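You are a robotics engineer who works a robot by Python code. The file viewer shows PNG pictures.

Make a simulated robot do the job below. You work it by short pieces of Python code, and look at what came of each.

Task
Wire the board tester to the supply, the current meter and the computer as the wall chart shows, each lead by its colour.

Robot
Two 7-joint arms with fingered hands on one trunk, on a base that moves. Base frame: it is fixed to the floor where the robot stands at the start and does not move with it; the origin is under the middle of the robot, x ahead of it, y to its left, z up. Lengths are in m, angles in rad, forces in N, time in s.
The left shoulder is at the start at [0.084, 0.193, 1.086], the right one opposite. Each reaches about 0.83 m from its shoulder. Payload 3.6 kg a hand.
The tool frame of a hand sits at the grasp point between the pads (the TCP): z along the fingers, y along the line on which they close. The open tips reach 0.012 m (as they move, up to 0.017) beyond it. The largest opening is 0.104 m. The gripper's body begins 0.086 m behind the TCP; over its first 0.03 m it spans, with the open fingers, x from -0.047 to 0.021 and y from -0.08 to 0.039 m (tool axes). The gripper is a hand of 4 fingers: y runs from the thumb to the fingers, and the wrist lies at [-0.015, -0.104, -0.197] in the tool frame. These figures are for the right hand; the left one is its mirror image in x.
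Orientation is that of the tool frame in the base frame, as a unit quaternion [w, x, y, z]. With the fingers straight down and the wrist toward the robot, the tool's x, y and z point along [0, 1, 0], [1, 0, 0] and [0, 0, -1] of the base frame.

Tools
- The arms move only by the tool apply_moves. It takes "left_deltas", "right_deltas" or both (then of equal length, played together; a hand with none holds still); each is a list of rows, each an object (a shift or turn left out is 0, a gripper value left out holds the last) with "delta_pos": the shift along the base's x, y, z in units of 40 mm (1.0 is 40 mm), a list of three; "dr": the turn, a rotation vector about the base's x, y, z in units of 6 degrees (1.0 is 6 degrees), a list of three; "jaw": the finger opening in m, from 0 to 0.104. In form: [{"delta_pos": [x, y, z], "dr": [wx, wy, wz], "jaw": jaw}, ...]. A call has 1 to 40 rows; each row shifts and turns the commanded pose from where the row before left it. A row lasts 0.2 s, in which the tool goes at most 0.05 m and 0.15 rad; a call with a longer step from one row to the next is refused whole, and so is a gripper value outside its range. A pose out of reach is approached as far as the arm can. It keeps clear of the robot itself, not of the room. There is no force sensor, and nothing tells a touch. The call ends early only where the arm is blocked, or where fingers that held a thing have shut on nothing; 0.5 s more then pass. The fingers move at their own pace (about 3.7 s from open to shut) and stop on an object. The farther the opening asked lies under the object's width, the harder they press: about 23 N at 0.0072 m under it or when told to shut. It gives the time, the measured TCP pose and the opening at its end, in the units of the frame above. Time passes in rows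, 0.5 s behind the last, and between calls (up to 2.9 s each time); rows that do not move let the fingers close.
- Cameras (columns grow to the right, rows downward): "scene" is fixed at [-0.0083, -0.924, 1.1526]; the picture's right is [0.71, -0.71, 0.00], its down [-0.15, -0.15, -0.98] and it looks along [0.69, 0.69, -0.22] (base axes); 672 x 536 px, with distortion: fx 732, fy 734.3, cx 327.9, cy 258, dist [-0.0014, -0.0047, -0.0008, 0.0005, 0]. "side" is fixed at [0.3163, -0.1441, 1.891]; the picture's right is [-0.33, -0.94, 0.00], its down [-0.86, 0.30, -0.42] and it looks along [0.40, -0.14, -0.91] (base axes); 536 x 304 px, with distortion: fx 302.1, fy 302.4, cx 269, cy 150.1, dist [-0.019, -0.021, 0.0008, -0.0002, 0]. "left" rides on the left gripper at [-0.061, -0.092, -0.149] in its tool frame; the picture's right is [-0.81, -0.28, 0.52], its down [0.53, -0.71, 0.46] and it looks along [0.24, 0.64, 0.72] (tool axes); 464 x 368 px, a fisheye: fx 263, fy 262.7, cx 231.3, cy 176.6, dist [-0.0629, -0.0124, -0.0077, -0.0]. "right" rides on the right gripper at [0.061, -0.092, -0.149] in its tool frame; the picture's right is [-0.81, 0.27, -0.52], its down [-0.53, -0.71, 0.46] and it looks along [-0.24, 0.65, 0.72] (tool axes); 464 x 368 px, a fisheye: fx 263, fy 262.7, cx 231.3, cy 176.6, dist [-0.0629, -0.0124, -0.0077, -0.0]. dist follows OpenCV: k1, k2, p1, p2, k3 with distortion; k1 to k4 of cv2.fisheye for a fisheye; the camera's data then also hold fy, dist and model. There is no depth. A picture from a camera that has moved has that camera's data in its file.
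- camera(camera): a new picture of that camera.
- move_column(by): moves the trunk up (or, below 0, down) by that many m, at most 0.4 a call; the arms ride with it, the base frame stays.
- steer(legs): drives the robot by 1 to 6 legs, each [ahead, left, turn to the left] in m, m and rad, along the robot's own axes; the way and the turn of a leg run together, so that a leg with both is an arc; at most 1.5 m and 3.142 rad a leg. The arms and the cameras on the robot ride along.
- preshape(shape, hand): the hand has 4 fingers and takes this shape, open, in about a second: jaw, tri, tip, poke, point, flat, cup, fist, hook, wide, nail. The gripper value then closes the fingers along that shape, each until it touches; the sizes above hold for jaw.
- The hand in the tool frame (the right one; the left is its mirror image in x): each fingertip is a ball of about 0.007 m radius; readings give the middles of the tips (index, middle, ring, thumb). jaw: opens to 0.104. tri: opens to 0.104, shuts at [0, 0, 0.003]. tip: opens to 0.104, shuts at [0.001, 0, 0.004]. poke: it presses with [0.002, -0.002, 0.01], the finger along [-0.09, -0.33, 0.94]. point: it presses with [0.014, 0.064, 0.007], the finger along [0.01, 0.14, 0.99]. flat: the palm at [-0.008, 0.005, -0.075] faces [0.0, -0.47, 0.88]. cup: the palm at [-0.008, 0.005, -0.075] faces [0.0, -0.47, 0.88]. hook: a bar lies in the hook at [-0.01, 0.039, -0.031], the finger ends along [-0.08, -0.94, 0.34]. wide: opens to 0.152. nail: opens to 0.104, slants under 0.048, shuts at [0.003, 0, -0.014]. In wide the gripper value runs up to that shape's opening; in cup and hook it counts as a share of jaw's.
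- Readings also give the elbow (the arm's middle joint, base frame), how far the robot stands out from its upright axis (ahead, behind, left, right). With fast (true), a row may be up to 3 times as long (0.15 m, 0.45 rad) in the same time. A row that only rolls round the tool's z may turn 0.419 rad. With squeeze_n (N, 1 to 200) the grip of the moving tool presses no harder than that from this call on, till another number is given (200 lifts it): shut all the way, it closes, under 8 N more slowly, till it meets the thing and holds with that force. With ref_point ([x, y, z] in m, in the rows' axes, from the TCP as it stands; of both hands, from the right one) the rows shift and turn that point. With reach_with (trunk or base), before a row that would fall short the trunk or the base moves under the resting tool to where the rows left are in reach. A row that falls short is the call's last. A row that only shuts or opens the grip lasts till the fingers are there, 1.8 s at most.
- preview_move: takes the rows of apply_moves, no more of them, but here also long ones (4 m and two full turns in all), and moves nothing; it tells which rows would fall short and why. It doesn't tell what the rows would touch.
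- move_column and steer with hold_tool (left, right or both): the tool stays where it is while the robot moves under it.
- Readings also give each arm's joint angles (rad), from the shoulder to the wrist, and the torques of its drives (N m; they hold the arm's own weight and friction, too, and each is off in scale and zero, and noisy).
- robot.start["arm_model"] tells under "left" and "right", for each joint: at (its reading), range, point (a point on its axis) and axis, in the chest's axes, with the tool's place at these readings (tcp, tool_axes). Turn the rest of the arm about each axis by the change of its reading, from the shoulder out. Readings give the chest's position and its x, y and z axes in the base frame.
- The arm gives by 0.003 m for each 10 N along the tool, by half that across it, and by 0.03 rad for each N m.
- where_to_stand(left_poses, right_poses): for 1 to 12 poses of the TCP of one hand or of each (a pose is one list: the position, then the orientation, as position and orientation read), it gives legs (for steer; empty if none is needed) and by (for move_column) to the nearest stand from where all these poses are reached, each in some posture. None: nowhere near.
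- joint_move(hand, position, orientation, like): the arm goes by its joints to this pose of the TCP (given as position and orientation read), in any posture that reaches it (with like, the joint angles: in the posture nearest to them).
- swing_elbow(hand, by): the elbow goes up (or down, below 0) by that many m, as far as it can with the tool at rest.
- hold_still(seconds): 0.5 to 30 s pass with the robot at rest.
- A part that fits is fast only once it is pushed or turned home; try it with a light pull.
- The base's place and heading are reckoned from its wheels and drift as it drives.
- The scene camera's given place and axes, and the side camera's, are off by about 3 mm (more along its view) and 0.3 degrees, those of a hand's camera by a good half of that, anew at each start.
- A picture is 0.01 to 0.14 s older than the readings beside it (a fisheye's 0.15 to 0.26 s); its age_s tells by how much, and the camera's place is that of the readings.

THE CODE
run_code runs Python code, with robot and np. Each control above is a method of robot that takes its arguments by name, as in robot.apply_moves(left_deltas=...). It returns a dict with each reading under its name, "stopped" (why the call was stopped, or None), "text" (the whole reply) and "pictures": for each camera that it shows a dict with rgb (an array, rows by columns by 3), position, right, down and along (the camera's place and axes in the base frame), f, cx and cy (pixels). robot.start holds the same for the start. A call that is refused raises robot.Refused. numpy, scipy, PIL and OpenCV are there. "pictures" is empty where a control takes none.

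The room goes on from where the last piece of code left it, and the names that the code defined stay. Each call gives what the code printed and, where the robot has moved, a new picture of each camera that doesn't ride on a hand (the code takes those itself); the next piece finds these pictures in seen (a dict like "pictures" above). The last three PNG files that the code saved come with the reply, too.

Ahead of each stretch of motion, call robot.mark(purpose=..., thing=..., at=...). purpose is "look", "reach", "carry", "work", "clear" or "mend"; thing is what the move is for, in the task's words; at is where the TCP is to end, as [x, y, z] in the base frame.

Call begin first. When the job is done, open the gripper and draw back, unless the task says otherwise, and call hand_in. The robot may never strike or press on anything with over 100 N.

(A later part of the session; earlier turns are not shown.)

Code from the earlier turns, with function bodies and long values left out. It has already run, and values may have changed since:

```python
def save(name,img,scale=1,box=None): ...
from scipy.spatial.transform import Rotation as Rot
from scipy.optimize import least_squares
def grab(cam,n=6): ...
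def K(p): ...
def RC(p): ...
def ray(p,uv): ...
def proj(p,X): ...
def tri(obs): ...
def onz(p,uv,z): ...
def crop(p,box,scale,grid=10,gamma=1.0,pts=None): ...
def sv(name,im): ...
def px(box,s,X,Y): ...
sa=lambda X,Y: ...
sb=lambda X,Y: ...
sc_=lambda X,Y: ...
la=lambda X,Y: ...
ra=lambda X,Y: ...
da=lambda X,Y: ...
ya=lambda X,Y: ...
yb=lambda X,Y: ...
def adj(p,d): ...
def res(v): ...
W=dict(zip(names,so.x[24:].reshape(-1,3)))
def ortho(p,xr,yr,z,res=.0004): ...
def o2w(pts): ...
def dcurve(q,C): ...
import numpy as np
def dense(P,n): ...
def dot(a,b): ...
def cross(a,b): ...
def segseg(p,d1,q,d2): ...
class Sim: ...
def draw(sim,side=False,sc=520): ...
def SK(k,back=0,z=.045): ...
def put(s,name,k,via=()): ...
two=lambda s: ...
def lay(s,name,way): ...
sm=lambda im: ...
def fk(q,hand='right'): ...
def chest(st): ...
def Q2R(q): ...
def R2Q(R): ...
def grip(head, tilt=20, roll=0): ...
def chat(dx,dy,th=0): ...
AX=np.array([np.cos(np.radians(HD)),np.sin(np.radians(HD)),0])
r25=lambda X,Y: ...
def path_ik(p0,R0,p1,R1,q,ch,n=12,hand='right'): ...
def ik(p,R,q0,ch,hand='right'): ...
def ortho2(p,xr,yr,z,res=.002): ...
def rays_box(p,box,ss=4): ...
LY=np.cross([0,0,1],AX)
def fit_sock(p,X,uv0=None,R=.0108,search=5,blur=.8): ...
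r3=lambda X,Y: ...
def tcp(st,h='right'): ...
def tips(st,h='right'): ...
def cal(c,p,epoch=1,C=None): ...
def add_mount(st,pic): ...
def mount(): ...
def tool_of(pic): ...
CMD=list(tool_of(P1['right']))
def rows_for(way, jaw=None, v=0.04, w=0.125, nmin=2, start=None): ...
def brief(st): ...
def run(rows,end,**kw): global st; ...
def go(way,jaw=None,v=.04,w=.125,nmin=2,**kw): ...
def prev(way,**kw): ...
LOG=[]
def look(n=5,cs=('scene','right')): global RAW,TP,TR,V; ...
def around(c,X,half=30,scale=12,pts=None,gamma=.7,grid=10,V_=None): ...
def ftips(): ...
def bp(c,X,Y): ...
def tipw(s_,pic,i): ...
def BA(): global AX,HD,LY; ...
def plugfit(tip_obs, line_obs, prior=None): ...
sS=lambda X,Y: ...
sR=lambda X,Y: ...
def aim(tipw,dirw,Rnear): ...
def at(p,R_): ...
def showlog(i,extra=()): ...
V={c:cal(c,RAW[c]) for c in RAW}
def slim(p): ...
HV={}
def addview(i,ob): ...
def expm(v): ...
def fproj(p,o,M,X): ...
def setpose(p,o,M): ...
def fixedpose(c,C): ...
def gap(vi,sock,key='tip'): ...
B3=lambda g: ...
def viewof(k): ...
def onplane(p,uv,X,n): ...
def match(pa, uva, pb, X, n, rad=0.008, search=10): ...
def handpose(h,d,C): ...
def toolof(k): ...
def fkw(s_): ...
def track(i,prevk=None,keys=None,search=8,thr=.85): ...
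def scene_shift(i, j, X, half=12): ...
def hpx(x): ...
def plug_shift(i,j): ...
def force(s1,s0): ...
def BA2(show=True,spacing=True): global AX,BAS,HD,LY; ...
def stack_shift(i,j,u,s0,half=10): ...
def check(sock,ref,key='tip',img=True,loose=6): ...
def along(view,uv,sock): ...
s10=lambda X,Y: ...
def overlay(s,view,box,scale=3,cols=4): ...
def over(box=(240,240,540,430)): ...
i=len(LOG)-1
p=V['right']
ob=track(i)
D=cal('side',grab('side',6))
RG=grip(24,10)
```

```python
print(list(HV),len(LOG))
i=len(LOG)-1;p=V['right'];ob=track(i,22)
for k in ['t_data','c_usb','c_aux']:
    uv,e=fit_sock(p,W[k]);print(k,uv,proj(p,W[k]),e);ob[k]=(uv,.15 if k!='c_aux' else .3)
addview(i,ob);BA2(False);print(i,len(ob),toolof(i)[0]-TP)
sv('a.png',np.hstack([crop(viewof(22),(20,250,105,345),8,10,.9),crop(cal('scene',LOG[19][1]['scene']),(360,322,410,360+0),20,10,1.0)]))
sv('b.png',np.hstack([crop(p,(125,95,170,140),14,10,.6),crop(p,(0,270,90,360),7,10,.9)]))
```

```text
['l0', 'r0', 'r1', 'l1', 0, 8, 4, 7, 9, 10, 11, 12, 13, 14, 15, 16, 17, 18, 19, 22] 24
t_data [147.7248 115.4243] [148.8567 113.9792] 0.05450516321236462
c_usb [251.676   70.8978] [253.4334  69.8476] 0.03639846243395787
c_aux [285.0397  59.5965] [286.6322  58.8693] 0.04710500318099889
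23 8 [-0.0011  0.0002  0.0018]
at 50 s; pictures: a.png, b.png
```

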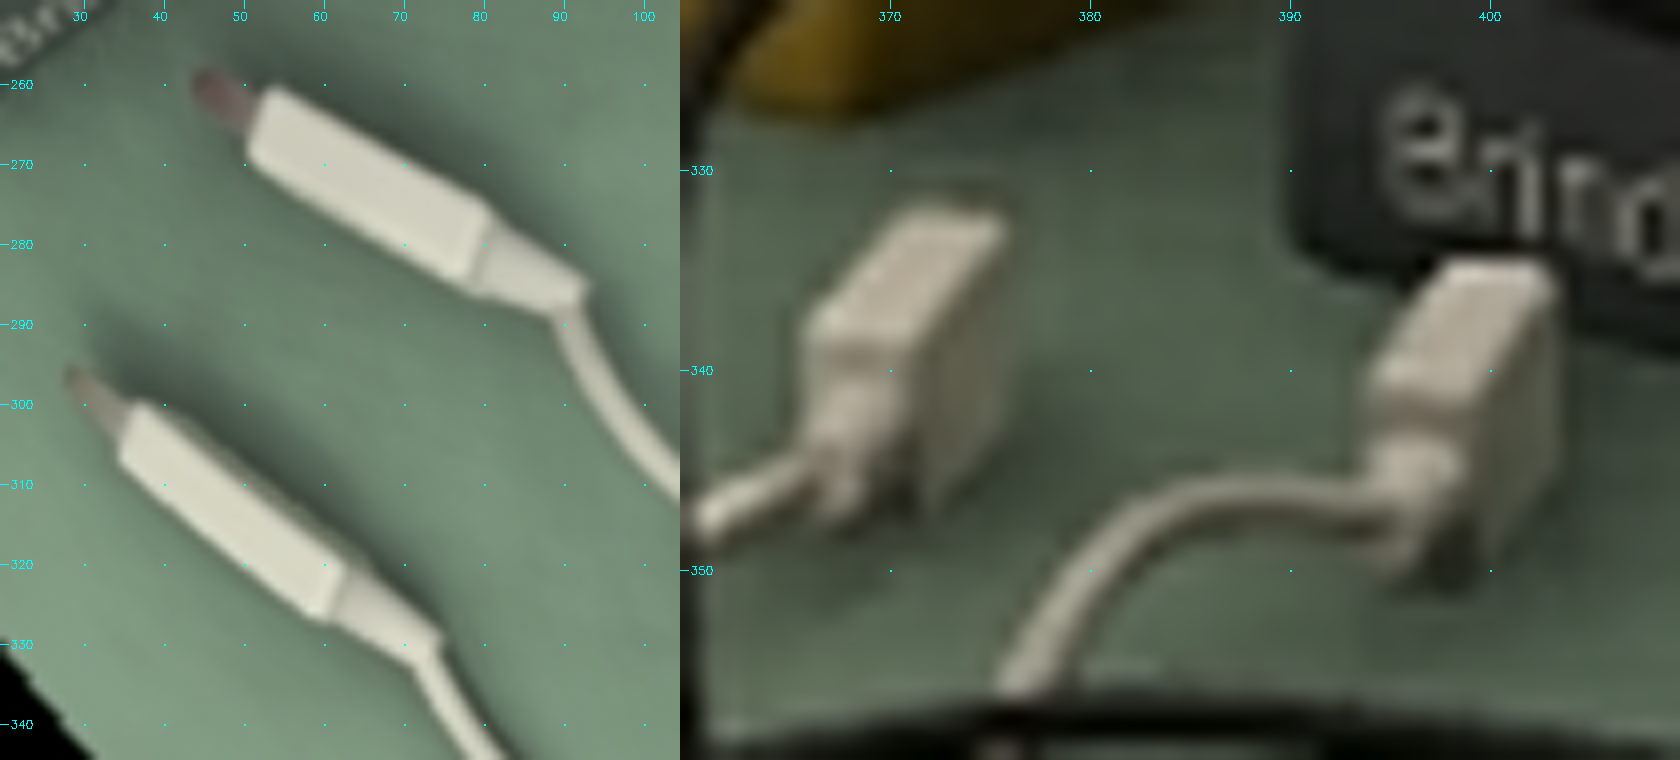

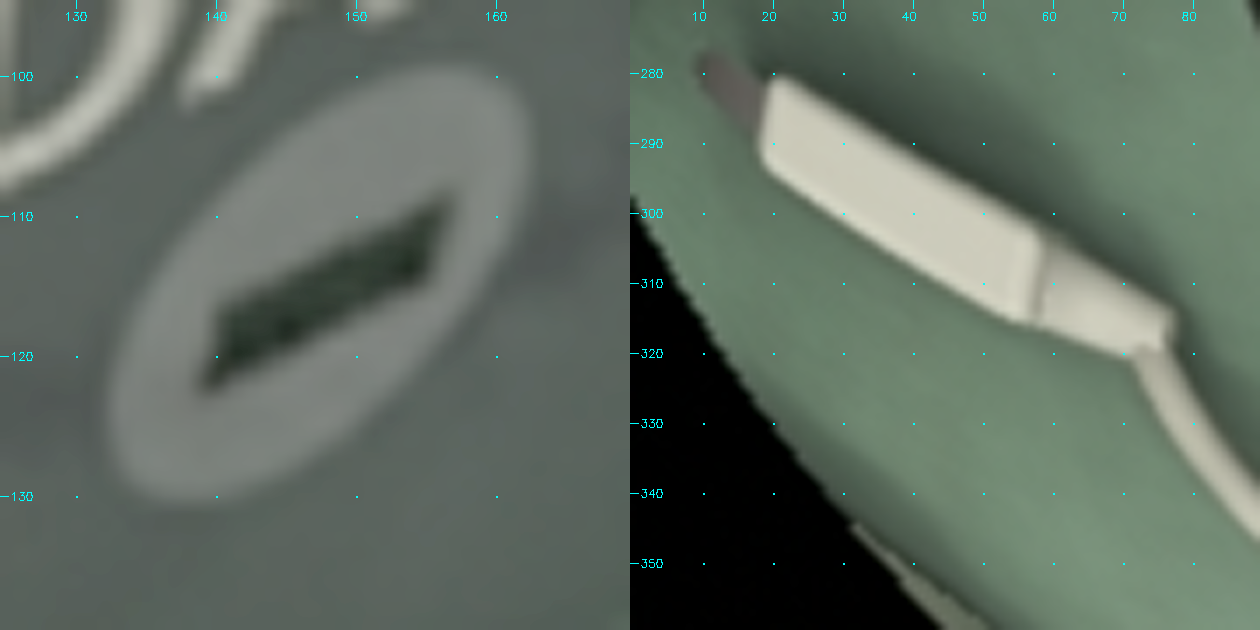

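```python
a=lambda X,Y:px((310,265,385,335),10,X-630,Y);b=lambda X,Y:px((20,250,105,345),8,X,Y);c=lambda X,Y:px((360,322,410,360),20,X-680,Y)
v19=viewof(19);v22=viewof(22);vs=cal('scene',LOG[19][1]['scene'])
# corner code (x: 0 front,-1 rear ; y: +1 left ; z: +1 top)
O1=[(v19,a(940,147),(0,1,1)),(v19,a(1007,175),(0,-1,1)),(v19,a(937,453),(-1,-1,1)),(v19,a(872,430),(-1,1,1)),(v19,a(842,183),(0,1,-1)),(v19,a(770,441),(-1,1,-1)),
(v22,b(116,460),(0,1,1)),(v22,b(136,399),(0,-1,1)),(v22,b(347,567),(-1,-1,1)),(v22,b(325,629),(-1,1,1)),
(vs,c(908,207),(0,1,1)),(vs,c(1008,214),(0,-1,1)),(vs,c(803,330),(-1,1,1)),(vs,c(912,342),(-1,-1,1))]
O2=[(v19,a(1205,280),(0,1,1)),(v19,a(1260,302),(0,-1,1)),(v19,a(1201,552),(-1,-1,1)),(v19,a(1148,535),(-1,1,1)),(v19,a(1113,310),(0,1,-1)),(v19,a(1052,556),(-1,1,-1)),
(v22,b(245,160),(0,1,1)),(v22,b(268,83),(0,-1,1)),(v22,b(492,210),(-1,-1,1)),(v22,b(470,292),(-1,1,1))]
Rz=lambda h:Rot.from_euler('z',h).as_matrix()
def f(v):
    r=[]
    for O,q in((O1,v[3:7]),(O2,v[7:11])):
        for p_,uv,k in O: r.append(proj(p_,q[:3]+Rz(q[3])@(np.array(k)*v[:3]*[1,.5,.5]))-uv)
    return np.concatenate(r)
r=least_squares(f,[.026,.008,.016,.758,-.25,.809,.47,.777,-.29,.809,.47],x_scale=.001);print(r.x,np.degrees(r.x[[6,10]]),np.round(r.fun,1))
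UF=r.x.copy()
for n,O in dict(tipL=[(v19,a(975,78)),(v22,b(63,385))],tipR=[(v19,a(1000,90)),(v22,b(74,364))],end=[(v19,a(828,545)),(v22,b(432,650))]).items():
    X,e=tri(O);print(n,np.round(Rz(UF[6]).T@(X-UF[3:6])*1e3,1),e)
print(np.round(Rz(UF[6]).T@(onplane(v19,a(888,112),UF[3:6]+Rz(UF[6])@[0,.002,0],Rz(UF[6])@[0,1,0])-UF[3:6])*1e3,1))
pv=viewof(23)
for X,Y in [(218,312),(456,188),(432,285),(198,402),(108,420),(530,150)]:
    Q=onplane(pv,px((125,95,170,140),14,X,Y),W['t_data'],AX)-W['t_data'];print(np.round([Q@LY*1e3,Q[2]*1e3],1))
```

```text
[ 0.0275  0.0086  0.0138  0.7527 -0.2513  0.8093  0.4863  0.7724 -0.2866  0.8078  0.5639] [27.8636 32.3113] [ 0.2 -0.1 -0.2  0.3 -0.2 -0.2 -0.3 -0.6  0.2 -0.4 -0.2  0.3 -0.1  0.1  0.3 -0.   0.6 -0.4  0.3 -0.1 -0.6 -0.1  0.2  0.1 -0.1 -0.3  0.4 -0.4 -0.3
 -0.1 -0.8 -0.5  0.7 -0.3  0.8  0.1 -0.8 -0.3  0.5 -0.1  0.1 -0.7  0.8  0.2  0.5  1.  -0.3 -0.1]
tipL [9.  1.2 5.6] [ 0.0728 -0.2926  0.3101  0.0455]
tipR [ 8.7 -2.   6. ] [ 0.023  -0.0942  0.098   0.0156]
end [-37.   -0.2   0.7] [ 0.0286 -0.1869  0.1671  0.0296]
[ 7.8  2.  -5.6]
[6. 2.]
[-6.7  2.5]
[-6.7 -3.2]
[ 6.3 -3.1]
[11.2 -1.2]
[-10.9   2.7]
at 50 s; pictures: none, as the robot has not moved
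```

```python
G=UF[3:6]+Rz(UF[6])@[-.016,0,0];G[2]=.8095;RG=grip(26,2)
way=[at([.727,-.433,.85],grip(24,10)),at([.728,-.41,.89],grip(24,8)),at([.732,-.30,.89],grip(25,4)),at(G+[0,0,.055],RG),at(G+[0,0,.035],RG)]
t=prev(way+[at(G,RG)])
t2=prev(way+[at(G,RG),at([.66,-.25,.93],grip(50,5)),at([.52,-.21,.91],grip(90,5)),at([.465,-.168,.81],grip(105,2))])
if 'every row' in t:
    robot.mark(purpose='reach',thing='white lead plug',at=at(G,RG)[0].tolist())
    go(way);look();over((300,260,540,430))
```

```text
10 every row is in reach
right fingertips at the last pose, as now bent (base frame): [[0.746, -0.277, 0.809], [0.726, -0.261, 0.843], [0.709, -0.266, 0.85], [0.729, -0.242, 0.81]]
22 right hand would fall short: row 18, 19, 20, 21, 22 (row 18: joint 4 at its end (1 is at the shoulder); short by 0.026 m and 0.105 rad; the last pose is in reach with the trunk moved by 0.1 m; with reach_with the robot looks for a place from which the rows are in reach)
right fingertips at the last pose, as now bent (base frame): [[0.485, -0.162, 0.809], [0.466, -0.179, 0.843], [0.467, -0.197, 0.85], [0.447, -0.172, 0.81]]
t 52.6 stopped None pos [0.7375, -0.2603, 0.8294] w 0.0244 q [1.316, 1.016, -0.611, 1.7, 0.518, -1.843, 1.599] tips [0.002, 0.0191, -0.0144] [0.0019, -0.0206, -0.0146] tq [11.81, 5.63, 9.62, 3.66, -0.72, 0.12, 0.08] chest [0.1869, 0.0854, 1.0958]
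tool [ 0.7403 -0.2599  0.8292] -cmd mm [ 3.2  1.8 -0.7] deg [ 0.01 -0.22 -0.15] read-tool [-2.8 -0.4  0.2]
at 53 s; pictures: scene, side, a.png, b.png
```

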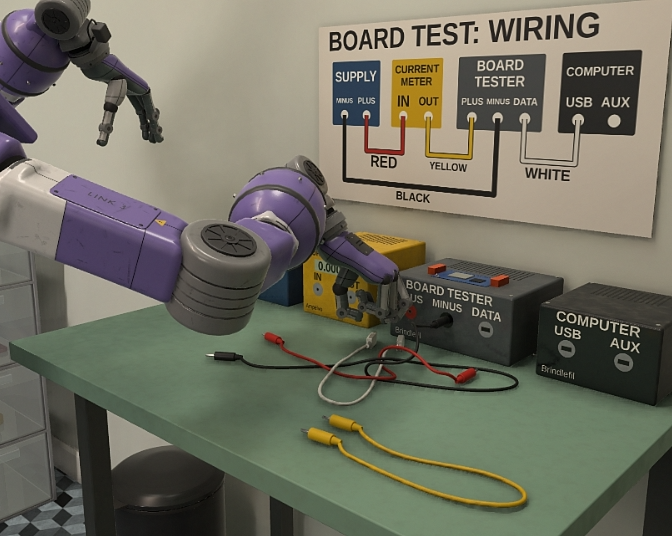

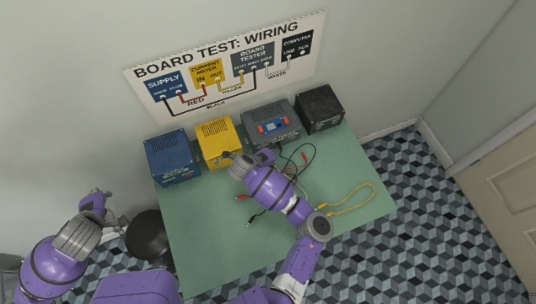

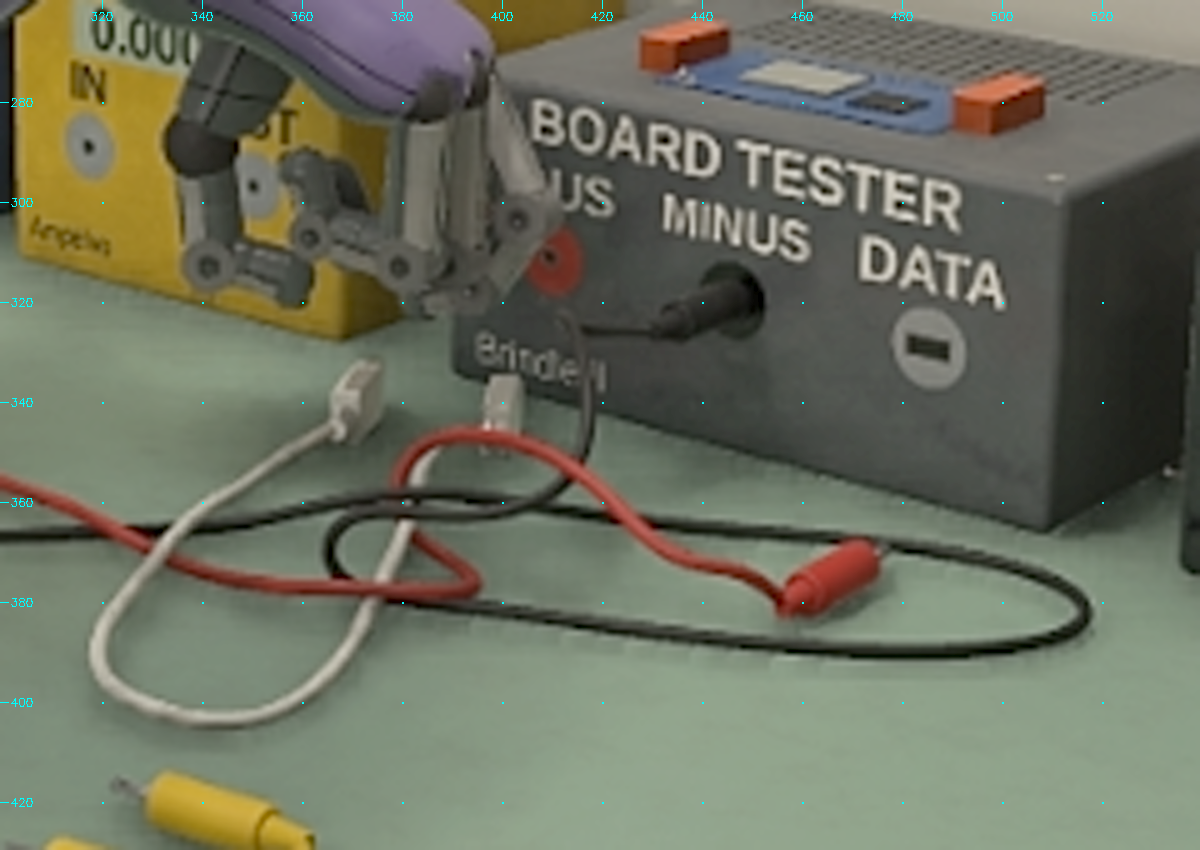

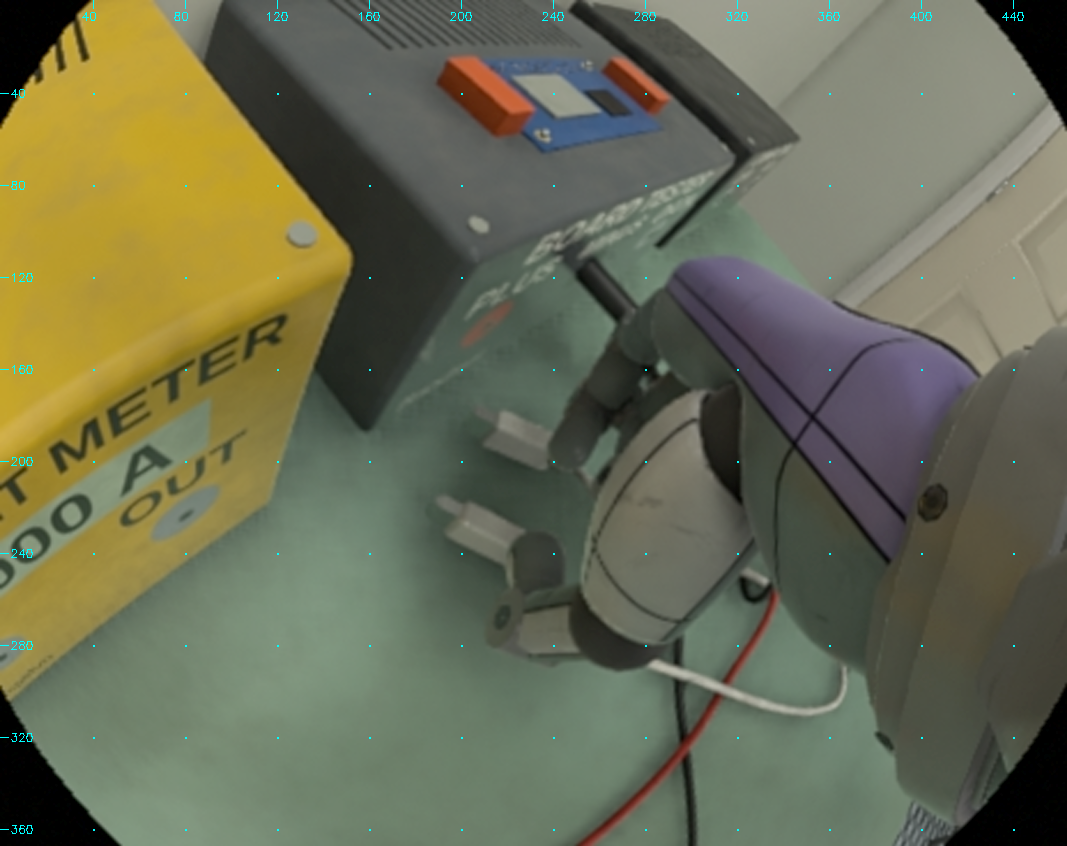

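```python
i=len(LOG)-1;p=V['right'];ob=track(i,22);uv,e=fit_sock(p,W['m_out']);ob['m_out']=(uv,.15);print(uv,e)
def blob(p,uv,r=9):
    # centre of a patch that differs from its surround
    u0,v0=np.round(uv).astype(int);I=p['rgb'][v0-r:v0+r+1,u0-r:u0+r+1].astype(float);bg=np.median(np.r_[I[0],I[-1],I[:,0],I[:,-1]],0)
    d=np.linalg.norm(I-bg,axis=2);w=np.clip((d/d.max()-.3)/.4,0,1);from scipy.ndimage import label
    L,n=label(w>0);k=max(range(1,n+1),key=lambda k:w[L==k].sum());w=w*(L==k);g=np.arange(-r,r+1)
    return np.array([u0+(w.sum(0)@g)/w.sum(),v0+(w.sum(1)@g)/w.sum()])
uv=blob(p,(130,101));print(uv,proj(p,W['scr_m_fr']));ob['scr_m_fr']=(uv,.2)
addview(i,ob);BA2(False);tp,tr=toolof(i);print(i,len(ob),tp-TP,tp-CMD[0]);pv=viewof(i)
UB=np.array([(x,y,z) for x in(0,-.0275) for y in(.0043,-.0043) for z in(.0073,-.0073)])
sv('a.png',crop(pv,(170,160,270,260),9,10,.8,proj(pv,np.vstack([UF[3:6]+UB@Rz(UF[6]).T,UF[7:10]+UB@Rz(UF[10]).T]))))
print(np.round(tr.T@(G+[0,0,.035]-tp)*1e3,1))
for P_,h_,t_ in [([.48,-.17,.81],110,10),([.485,-.25,.81],90,10),([.48,-.24,.81],110,10),([.48,-.24,.81],110,2),([.485,-.21,.81],120,2)]:
    print(P_,h_,t_);prev([at(G,RG),at([.66,-.25,.93],grip(55,5)),at([.54,-.23,.91],grip(h_-10,t_)),at(P_,grip(h_,t_))])
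```

```text
[ 80.3129 223.0939] 0.07913545763331932
[130.6682 101.7284] [135.6553 102.3469]
24 7 [-0.0022  0.0002  0.0016] [0.001  0.002  0.0009]
[  1.3  -0.6 -13.7]
[0.48, -0.17, 0.81] 110 10
17 every row is in reach
right fingertips at the last pose, as now bent (base frame): [[0.499, -0.162, 0.809], [0.483, -0.185, 0.841], [0.487, -0.203, 0.846], [0.463, -0.176, 0.81]]
[0.485, -0.25, 0.81] 90 10
13 every row is in reach
right fingertips at the last pose, as now bent (base frame): [[0.505, -0.249, 0.809], [0.482, -0.265, 0.841], [0.479, -0.283, 0.846], [0.466, -0.25, 0.81]]
[0.48, -0.24, 0.81] 110 10
16 every row is in reach
right fingertips at the last pose, as now bent (base frame): [[0.5, -0.233, 0.809], [0.483, -0.255, 0.841], [0.487, -0.273, 0.846], [0.463, -0.246, 0.81]]
[0.48, -0.24, 0.81] 110 2
16 every row is in reach
right fingertips at the last pose, as now bent (base frame): [[0.499, -0.233, 0.809], [0.482, -0.251, 0.843], [0.485, -0.268, 0.85], [0.463, -0.246, 0.81]]
[0.485, -0.21, 0.81] 120 2
18 every row is in reach
right fingertips at the last pose, as now bent (base frame): [[0.503, -0.199, 0.809], [0.489, -0.221, 0.843], [0.495, -0.237, 0.85], [0.469, -0.219, 0.81]]
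at 53 s; pictures: scene, side, a.png
```

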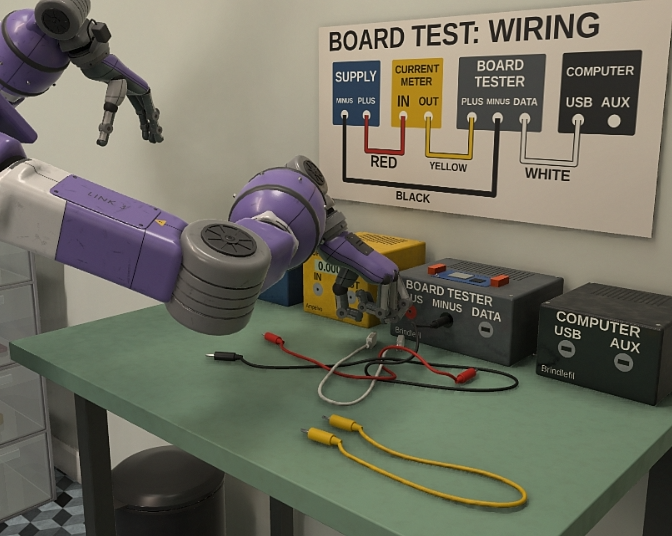

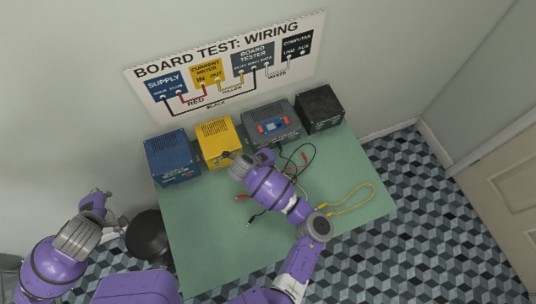

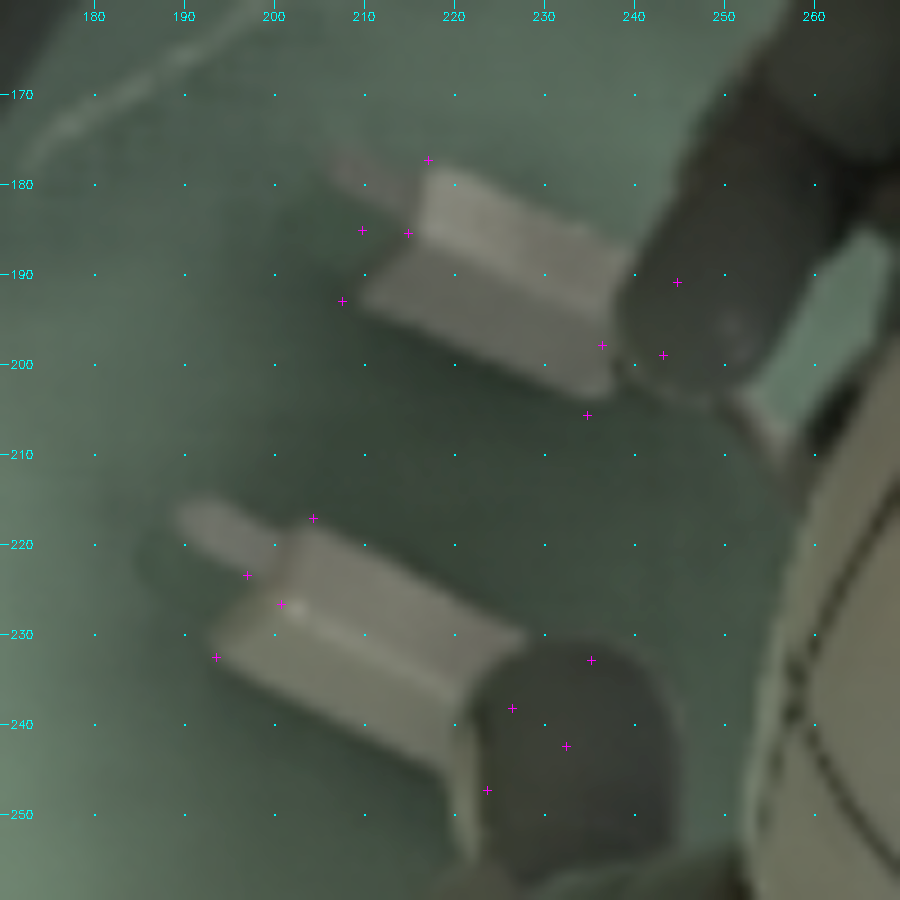

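```python
RG=grip(27,3,-4);err=tp-CMD[0]
go([at(G-err+[0,0,.0015],RG)],jaw=.016,v=.012)
run([dict(jaw=0.0)],list(CMD),squeeze_n=5)
robot.mark(purpose='carry',thing='white lead plug (lift it off the red lead, lay it flat)',at=at([.48,-.19,.81],grip(110,3))[0].tolist())
p0=CMD[0].copy()
run([dict(delta_pos=[0,0,.2]),dict(delta_pos=[-.02,0,.2]),dict(delta_pos=[-.04,0,.2]),dict(delta_pos=[-.06,0,.2])],[p0+[-.0048,0,.032],CMD[1]])
look();print(ftips())
def near(X=None): sv('c.png',np.hstack([around('scene',TP+[0,0,.01] if X is None else X,45,7),crop(V['right'],(150,150,290,290),4.5,20,.8)]))
near()
```

```text
t 54.1 stopped None pos [0.7368, -0.2632, 0.7959] w 0.0153 q [1.227, 1.019, -0.644, 1.721, 0.421, -1.752, 1.66] tips [0.0029, 0.0147, -0.0134] [0.0031, -0.0157, -0.0152] tq [11.52, 6.17, 9.7, 3.63, -0.76, -0.01, 0.09] chest [0.187, 0.0855, 1.0958]
t 55.5 stopped None pos [0.7367, -0.2634, 0.796] w 0.0047 q [1.227, 1.019, -0.644, 1.721, 0.422, -1.754, 1.66] tips [0.0039, 0.0084, -0.0124] [0.0033, -0.012, -0.0152] tq [11.63, 5.92, 9.9, 3.58, -0.71, 0.0, 0.07] chest [0.1869, 0.0854, 1.0958]
t 56.8 stopped None pos [0.734, -0.2629, 0.8285] w 0.0047 q [1.262, 1.042, -0.611, 1.77, 0.456, -1.824, 1.628] tips [0.0039, 0.0084, -0.0124] [0.0033, -0.012, -0.0152] tq [12.37, 5.67, 9.55, 3.07, -0.74, 0.03, 0.07] chest [0.1869, 0.0854, 1.0958]
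tool [ 0.7352 -0.2637  0.8259] -cmd mm [ 3.   0.7 -1.8] deg [-0.2  -0.18  0.07] read-tool [-1.2  0.8  2.6]
[[ 0.7414 -0.2689  0.8391]
 [ 0.7314 -0.2509  0.8403]]
at 57 s; pictures: scene, side, c.png
```

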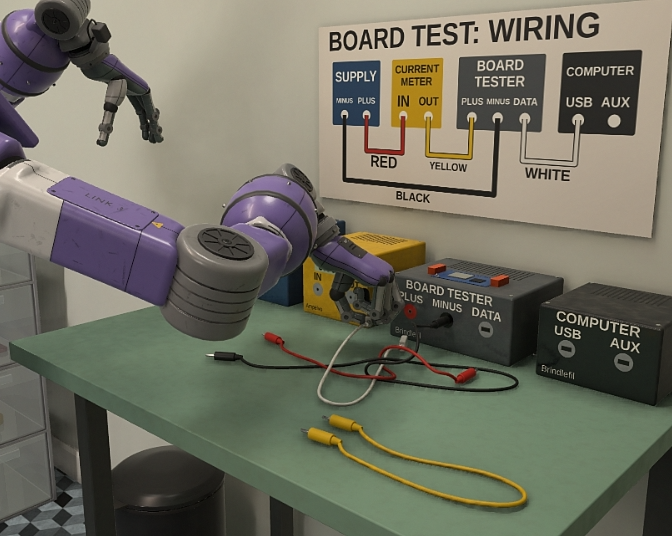

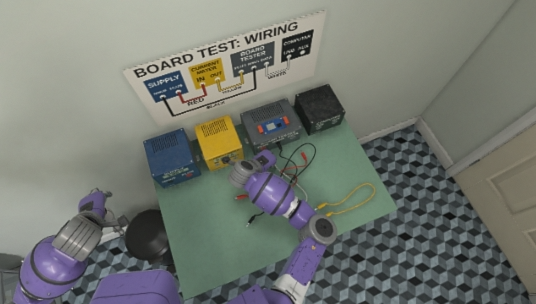

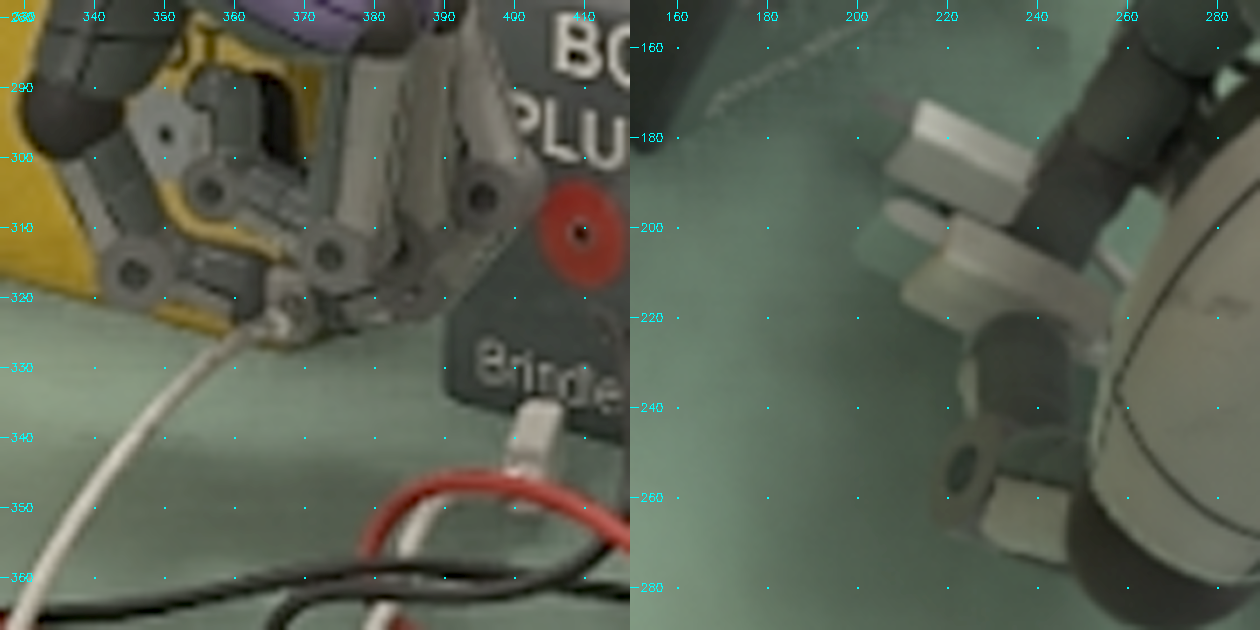

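```python
way=[at([.70,-.24,.88],grip(48,3,-2)),at([.63,-.205,.90],grip(75,3)),at([.54,-.19,.88],grip(100,3)),at([.487,-.195,.835],grip(112,3))]
t=prev(way+[at([.485,-.195,.81],grip(112,3))])
if 'every row' in t:
    go(way,squeeze_n=7);look();over((140,280,540,450));near();print(ftips())
```

```text
15 right hand would fall short: row 12, 13 (row 12: joint 4 at its end (1 is at the shoulder); short by 0.009 m and 0.035 rad; another posture of the arm reaches the last pose; with reach_with the robot looks for a place from which the rows are in reach)
right fingertips at the last pose, as now bent (base frame): [[0.493, -0.189, 0.808], [0.489, -0.207, 0.852], [0.493, -0.223, 0.858], [0.475, -0.198, 0.81]]
at 57 s; pictures: scene, side
```

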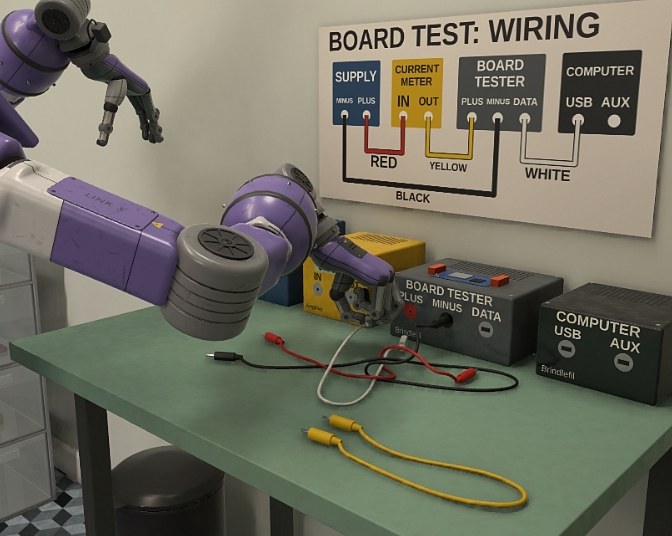

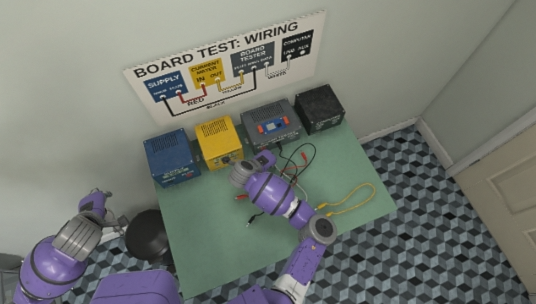

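```python
PL=np.array([.503,-.235,.81])
way=[at([.70,-.24,.88],grip(48,3,-2)),at([.63,-.215,.895],grip(75,4)),at([.55,-.22,.868],grip(100,5)),at(PL+[.002,0,.022],grip(108,5))]
t=prev(way+[at(PL,grip(108,5))])
if 'every row' in t:
    robot.mark(purpose='carry',thing='white lead plug (lift it off the red lead, lay it flat)',at=at(PL,grip(108,5))[0].tolist())
    go(way,squeeze_n=7);look();over((140,280,540,450));near();print(ftips())
```

```text
14 every row is in reach
right fingertips at the last pose, as now bent (base frame): [[0.512, -0.23, 0.809], [0.506, -0.249, 0.851], [0.51, -0.265, 0.857], [0.493, -0.237, 0.81]]
t 60.1 stopped None pos [0.507, -0.2357, 0.8186] w 0.0038 q [1.105, 2.161, -1.258, 2.396, 0.831, -0.152, 0.906] tips [0.0039, 0.0084, -0.0124] [0.0021, -0.0116, -0.0152] tq [1.6, 6.96, 7.12, 0.23, 0.01, 0.4, 0.1] chest [0.1857, 0.0861, 1.0974]
tool [ 0.5078 -0.2364  0.8179] -cmd mm [ 0.4 -0.4  0.6] deg [ 0.04 -0.37 -0.19] read-tool [-0.8  0.7  0.7]
[[ 0.5149 -0.2312  0.8306]
 [ 0.4964 -0.2393  0.8331]]
at 60 s; pictures: scene, side, a.png, b.png, c.png
```

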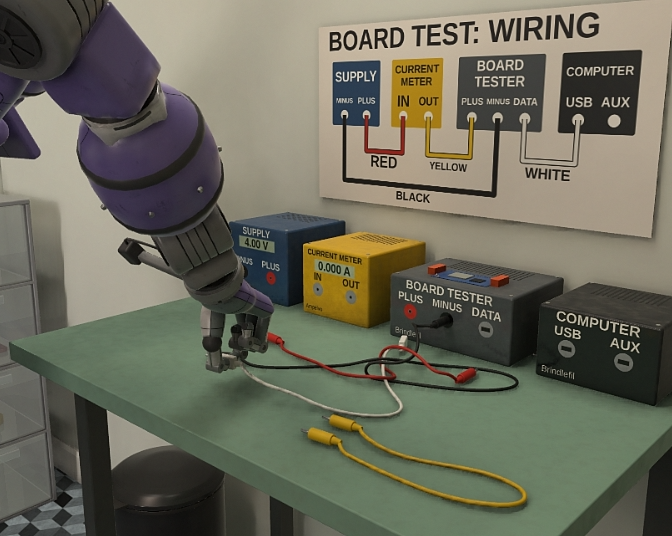

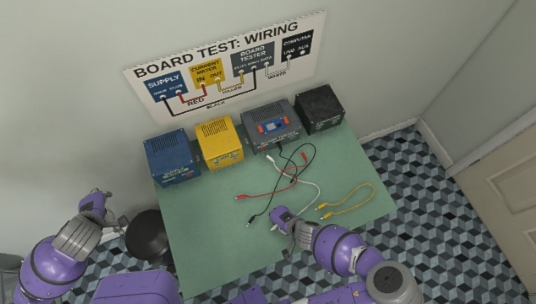

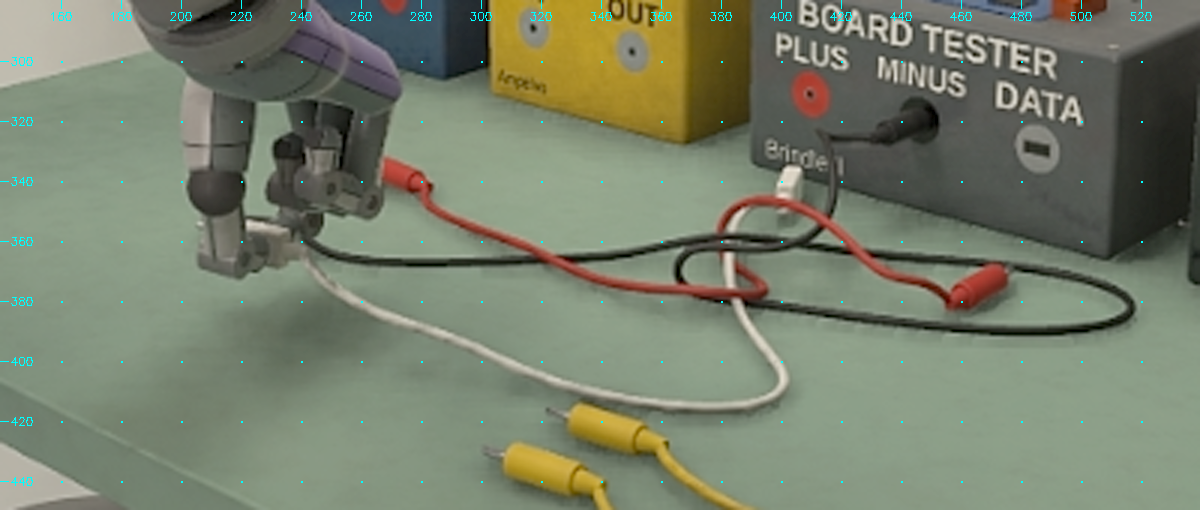

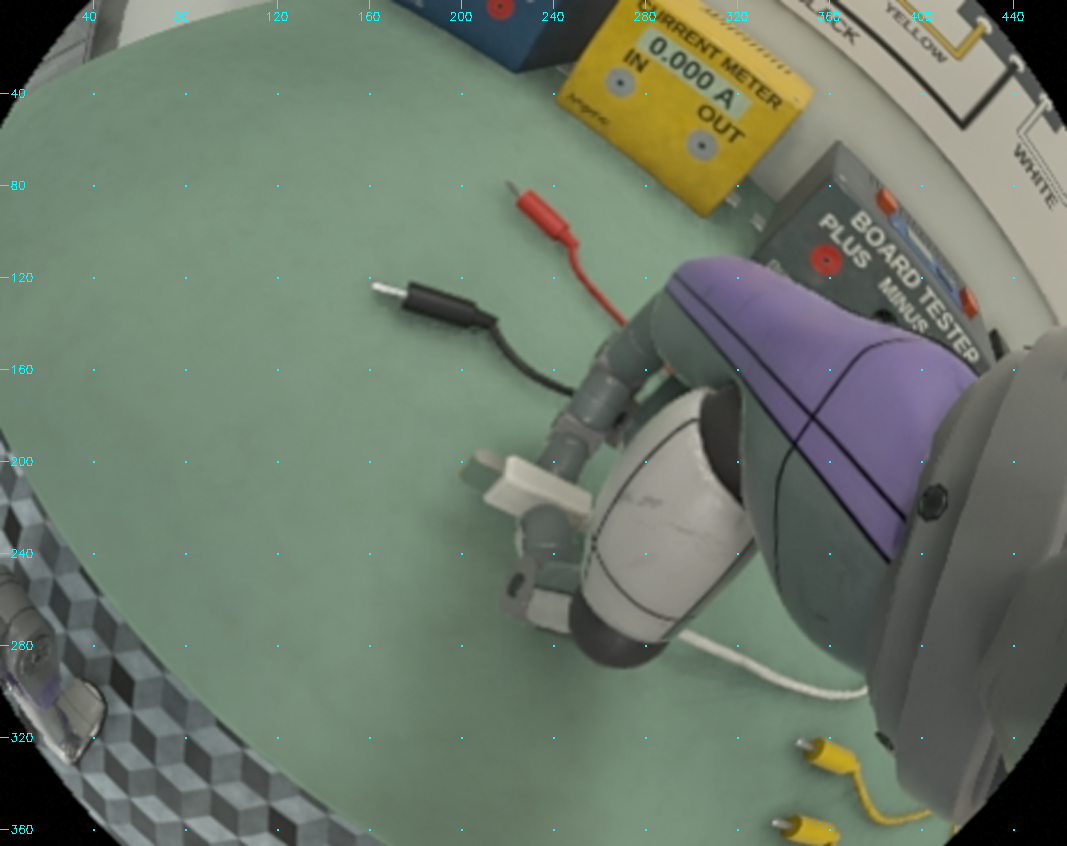

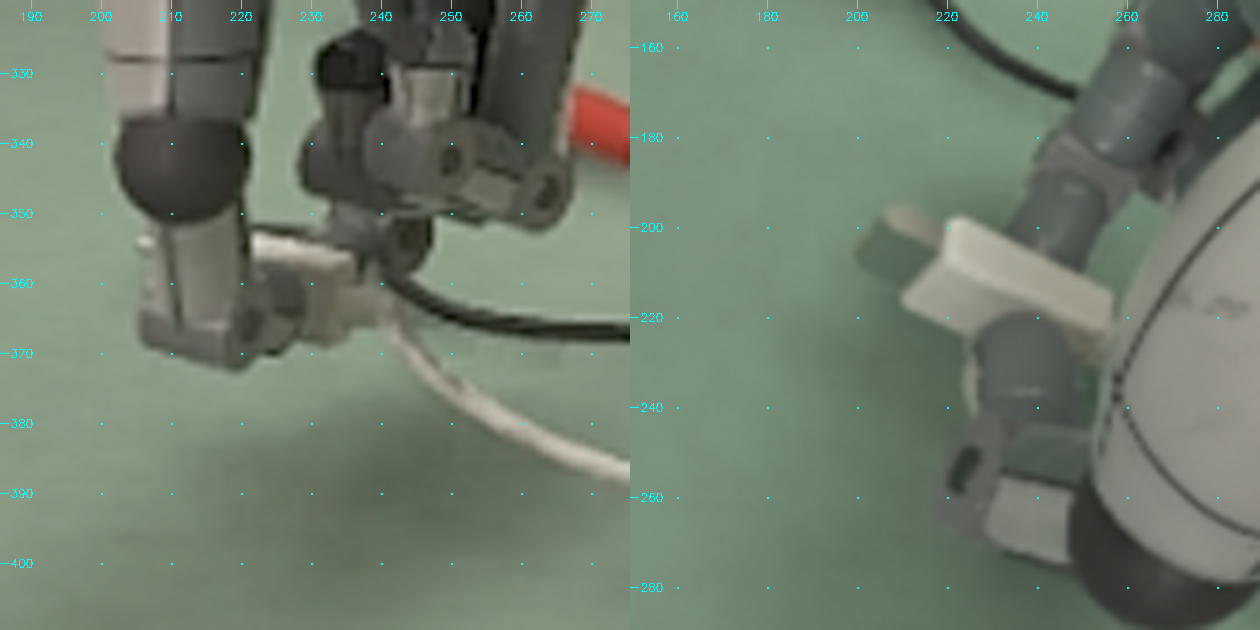

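```python
i=len(LOG)-1;p=V['right'];ob={}
for k in ['m_in','m_out','t_plus']:
    uv,e=fit_sock(p,W[k]);print(k,uv,proj(p,W[k]),e);ob[k]=(uv,.15)
addview(i,ob)
RG=grip(108,5);rt=RG[:,1]
go([at(PL+[0,0,.0005],RG)],v=.012)
run([dict(jaw=.024)],list(CMD),squeeze_n=5)
robot.mark(purpose='work',thing='white lead plug (turn it onto its flat side)',at=at(PL+.022*rt+[0,0,.009],RG)[0].tolist())
go([at(PL+.007*rt+[0,0,.003],RG),at(PL+.022*rt+[0,0,.009],RG),at(PL+.028*rt+[0,0,.02],RG)],v=.008)
look();over((140,280,540,450));near()
```

```text
m_in [269.3037  35.5283] [269.643   34.6163] 0.038484733954726104
m_out [304.8131  62.8711] [305.2146  61.9562] 0.03868767017861959
t_plus [358.7738 112.6952] [359.2091 111.9842] 0.04333912600519531
t 61.3 stopped None pos [0.5051, -0.2367, 0.7954] w 0.0039 q [1.203, 2.082, -1.375, 2.372, 0.744, -0.197, 0.916] tips [0.0039, 0.0084, -0.0124] [0.0031, -0.0119, -0.0142] tq [2.18, 6.9, 7.07, 0.86, -0.08, 0.47, 0.05] chest [0.1858, 0.0861, 1.0974]
t 63.0 stopped None pos [0.5052, -0.2366, 0.7956] w 0.0241 q [1.203, 2.082, -1.374, 2.372, 0.744, -0.197, 0.916] tips [0.0031, 0.0196, -0.0133] [0.0036, -0.0198, -0.0151] tq [1.98, 7.16, 7.14, 1.29, -0.08, 0.45, 0.04] chest [0.1859, 0.0861, 1.0974]
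t 64.6 stopped None pos [0.5317, -0.2256, 0.8159] w 0.0241 q [1.045, 2.08, -1.14, 2.353, 0.899, -0.215, 0.881] tips [0.0031, 0.0196, -0.0133] [0.0036, -0.0198, -0.0151] tq [3.69, 7.91, 6.89, 0.87, -0.14, 0.54, 0.05] chest [0.1859, 0.0861, 1.0974]
tool [ 0.5323 -0.2267  0.8161] -cmd mm [0.2 0.6 0.8] deg [-0.05 -0.18  0.17] read-tool [-0.6  1.1 -0.2]
at 65 s; pictures: scene, side, a.png, b.png, c.png
```

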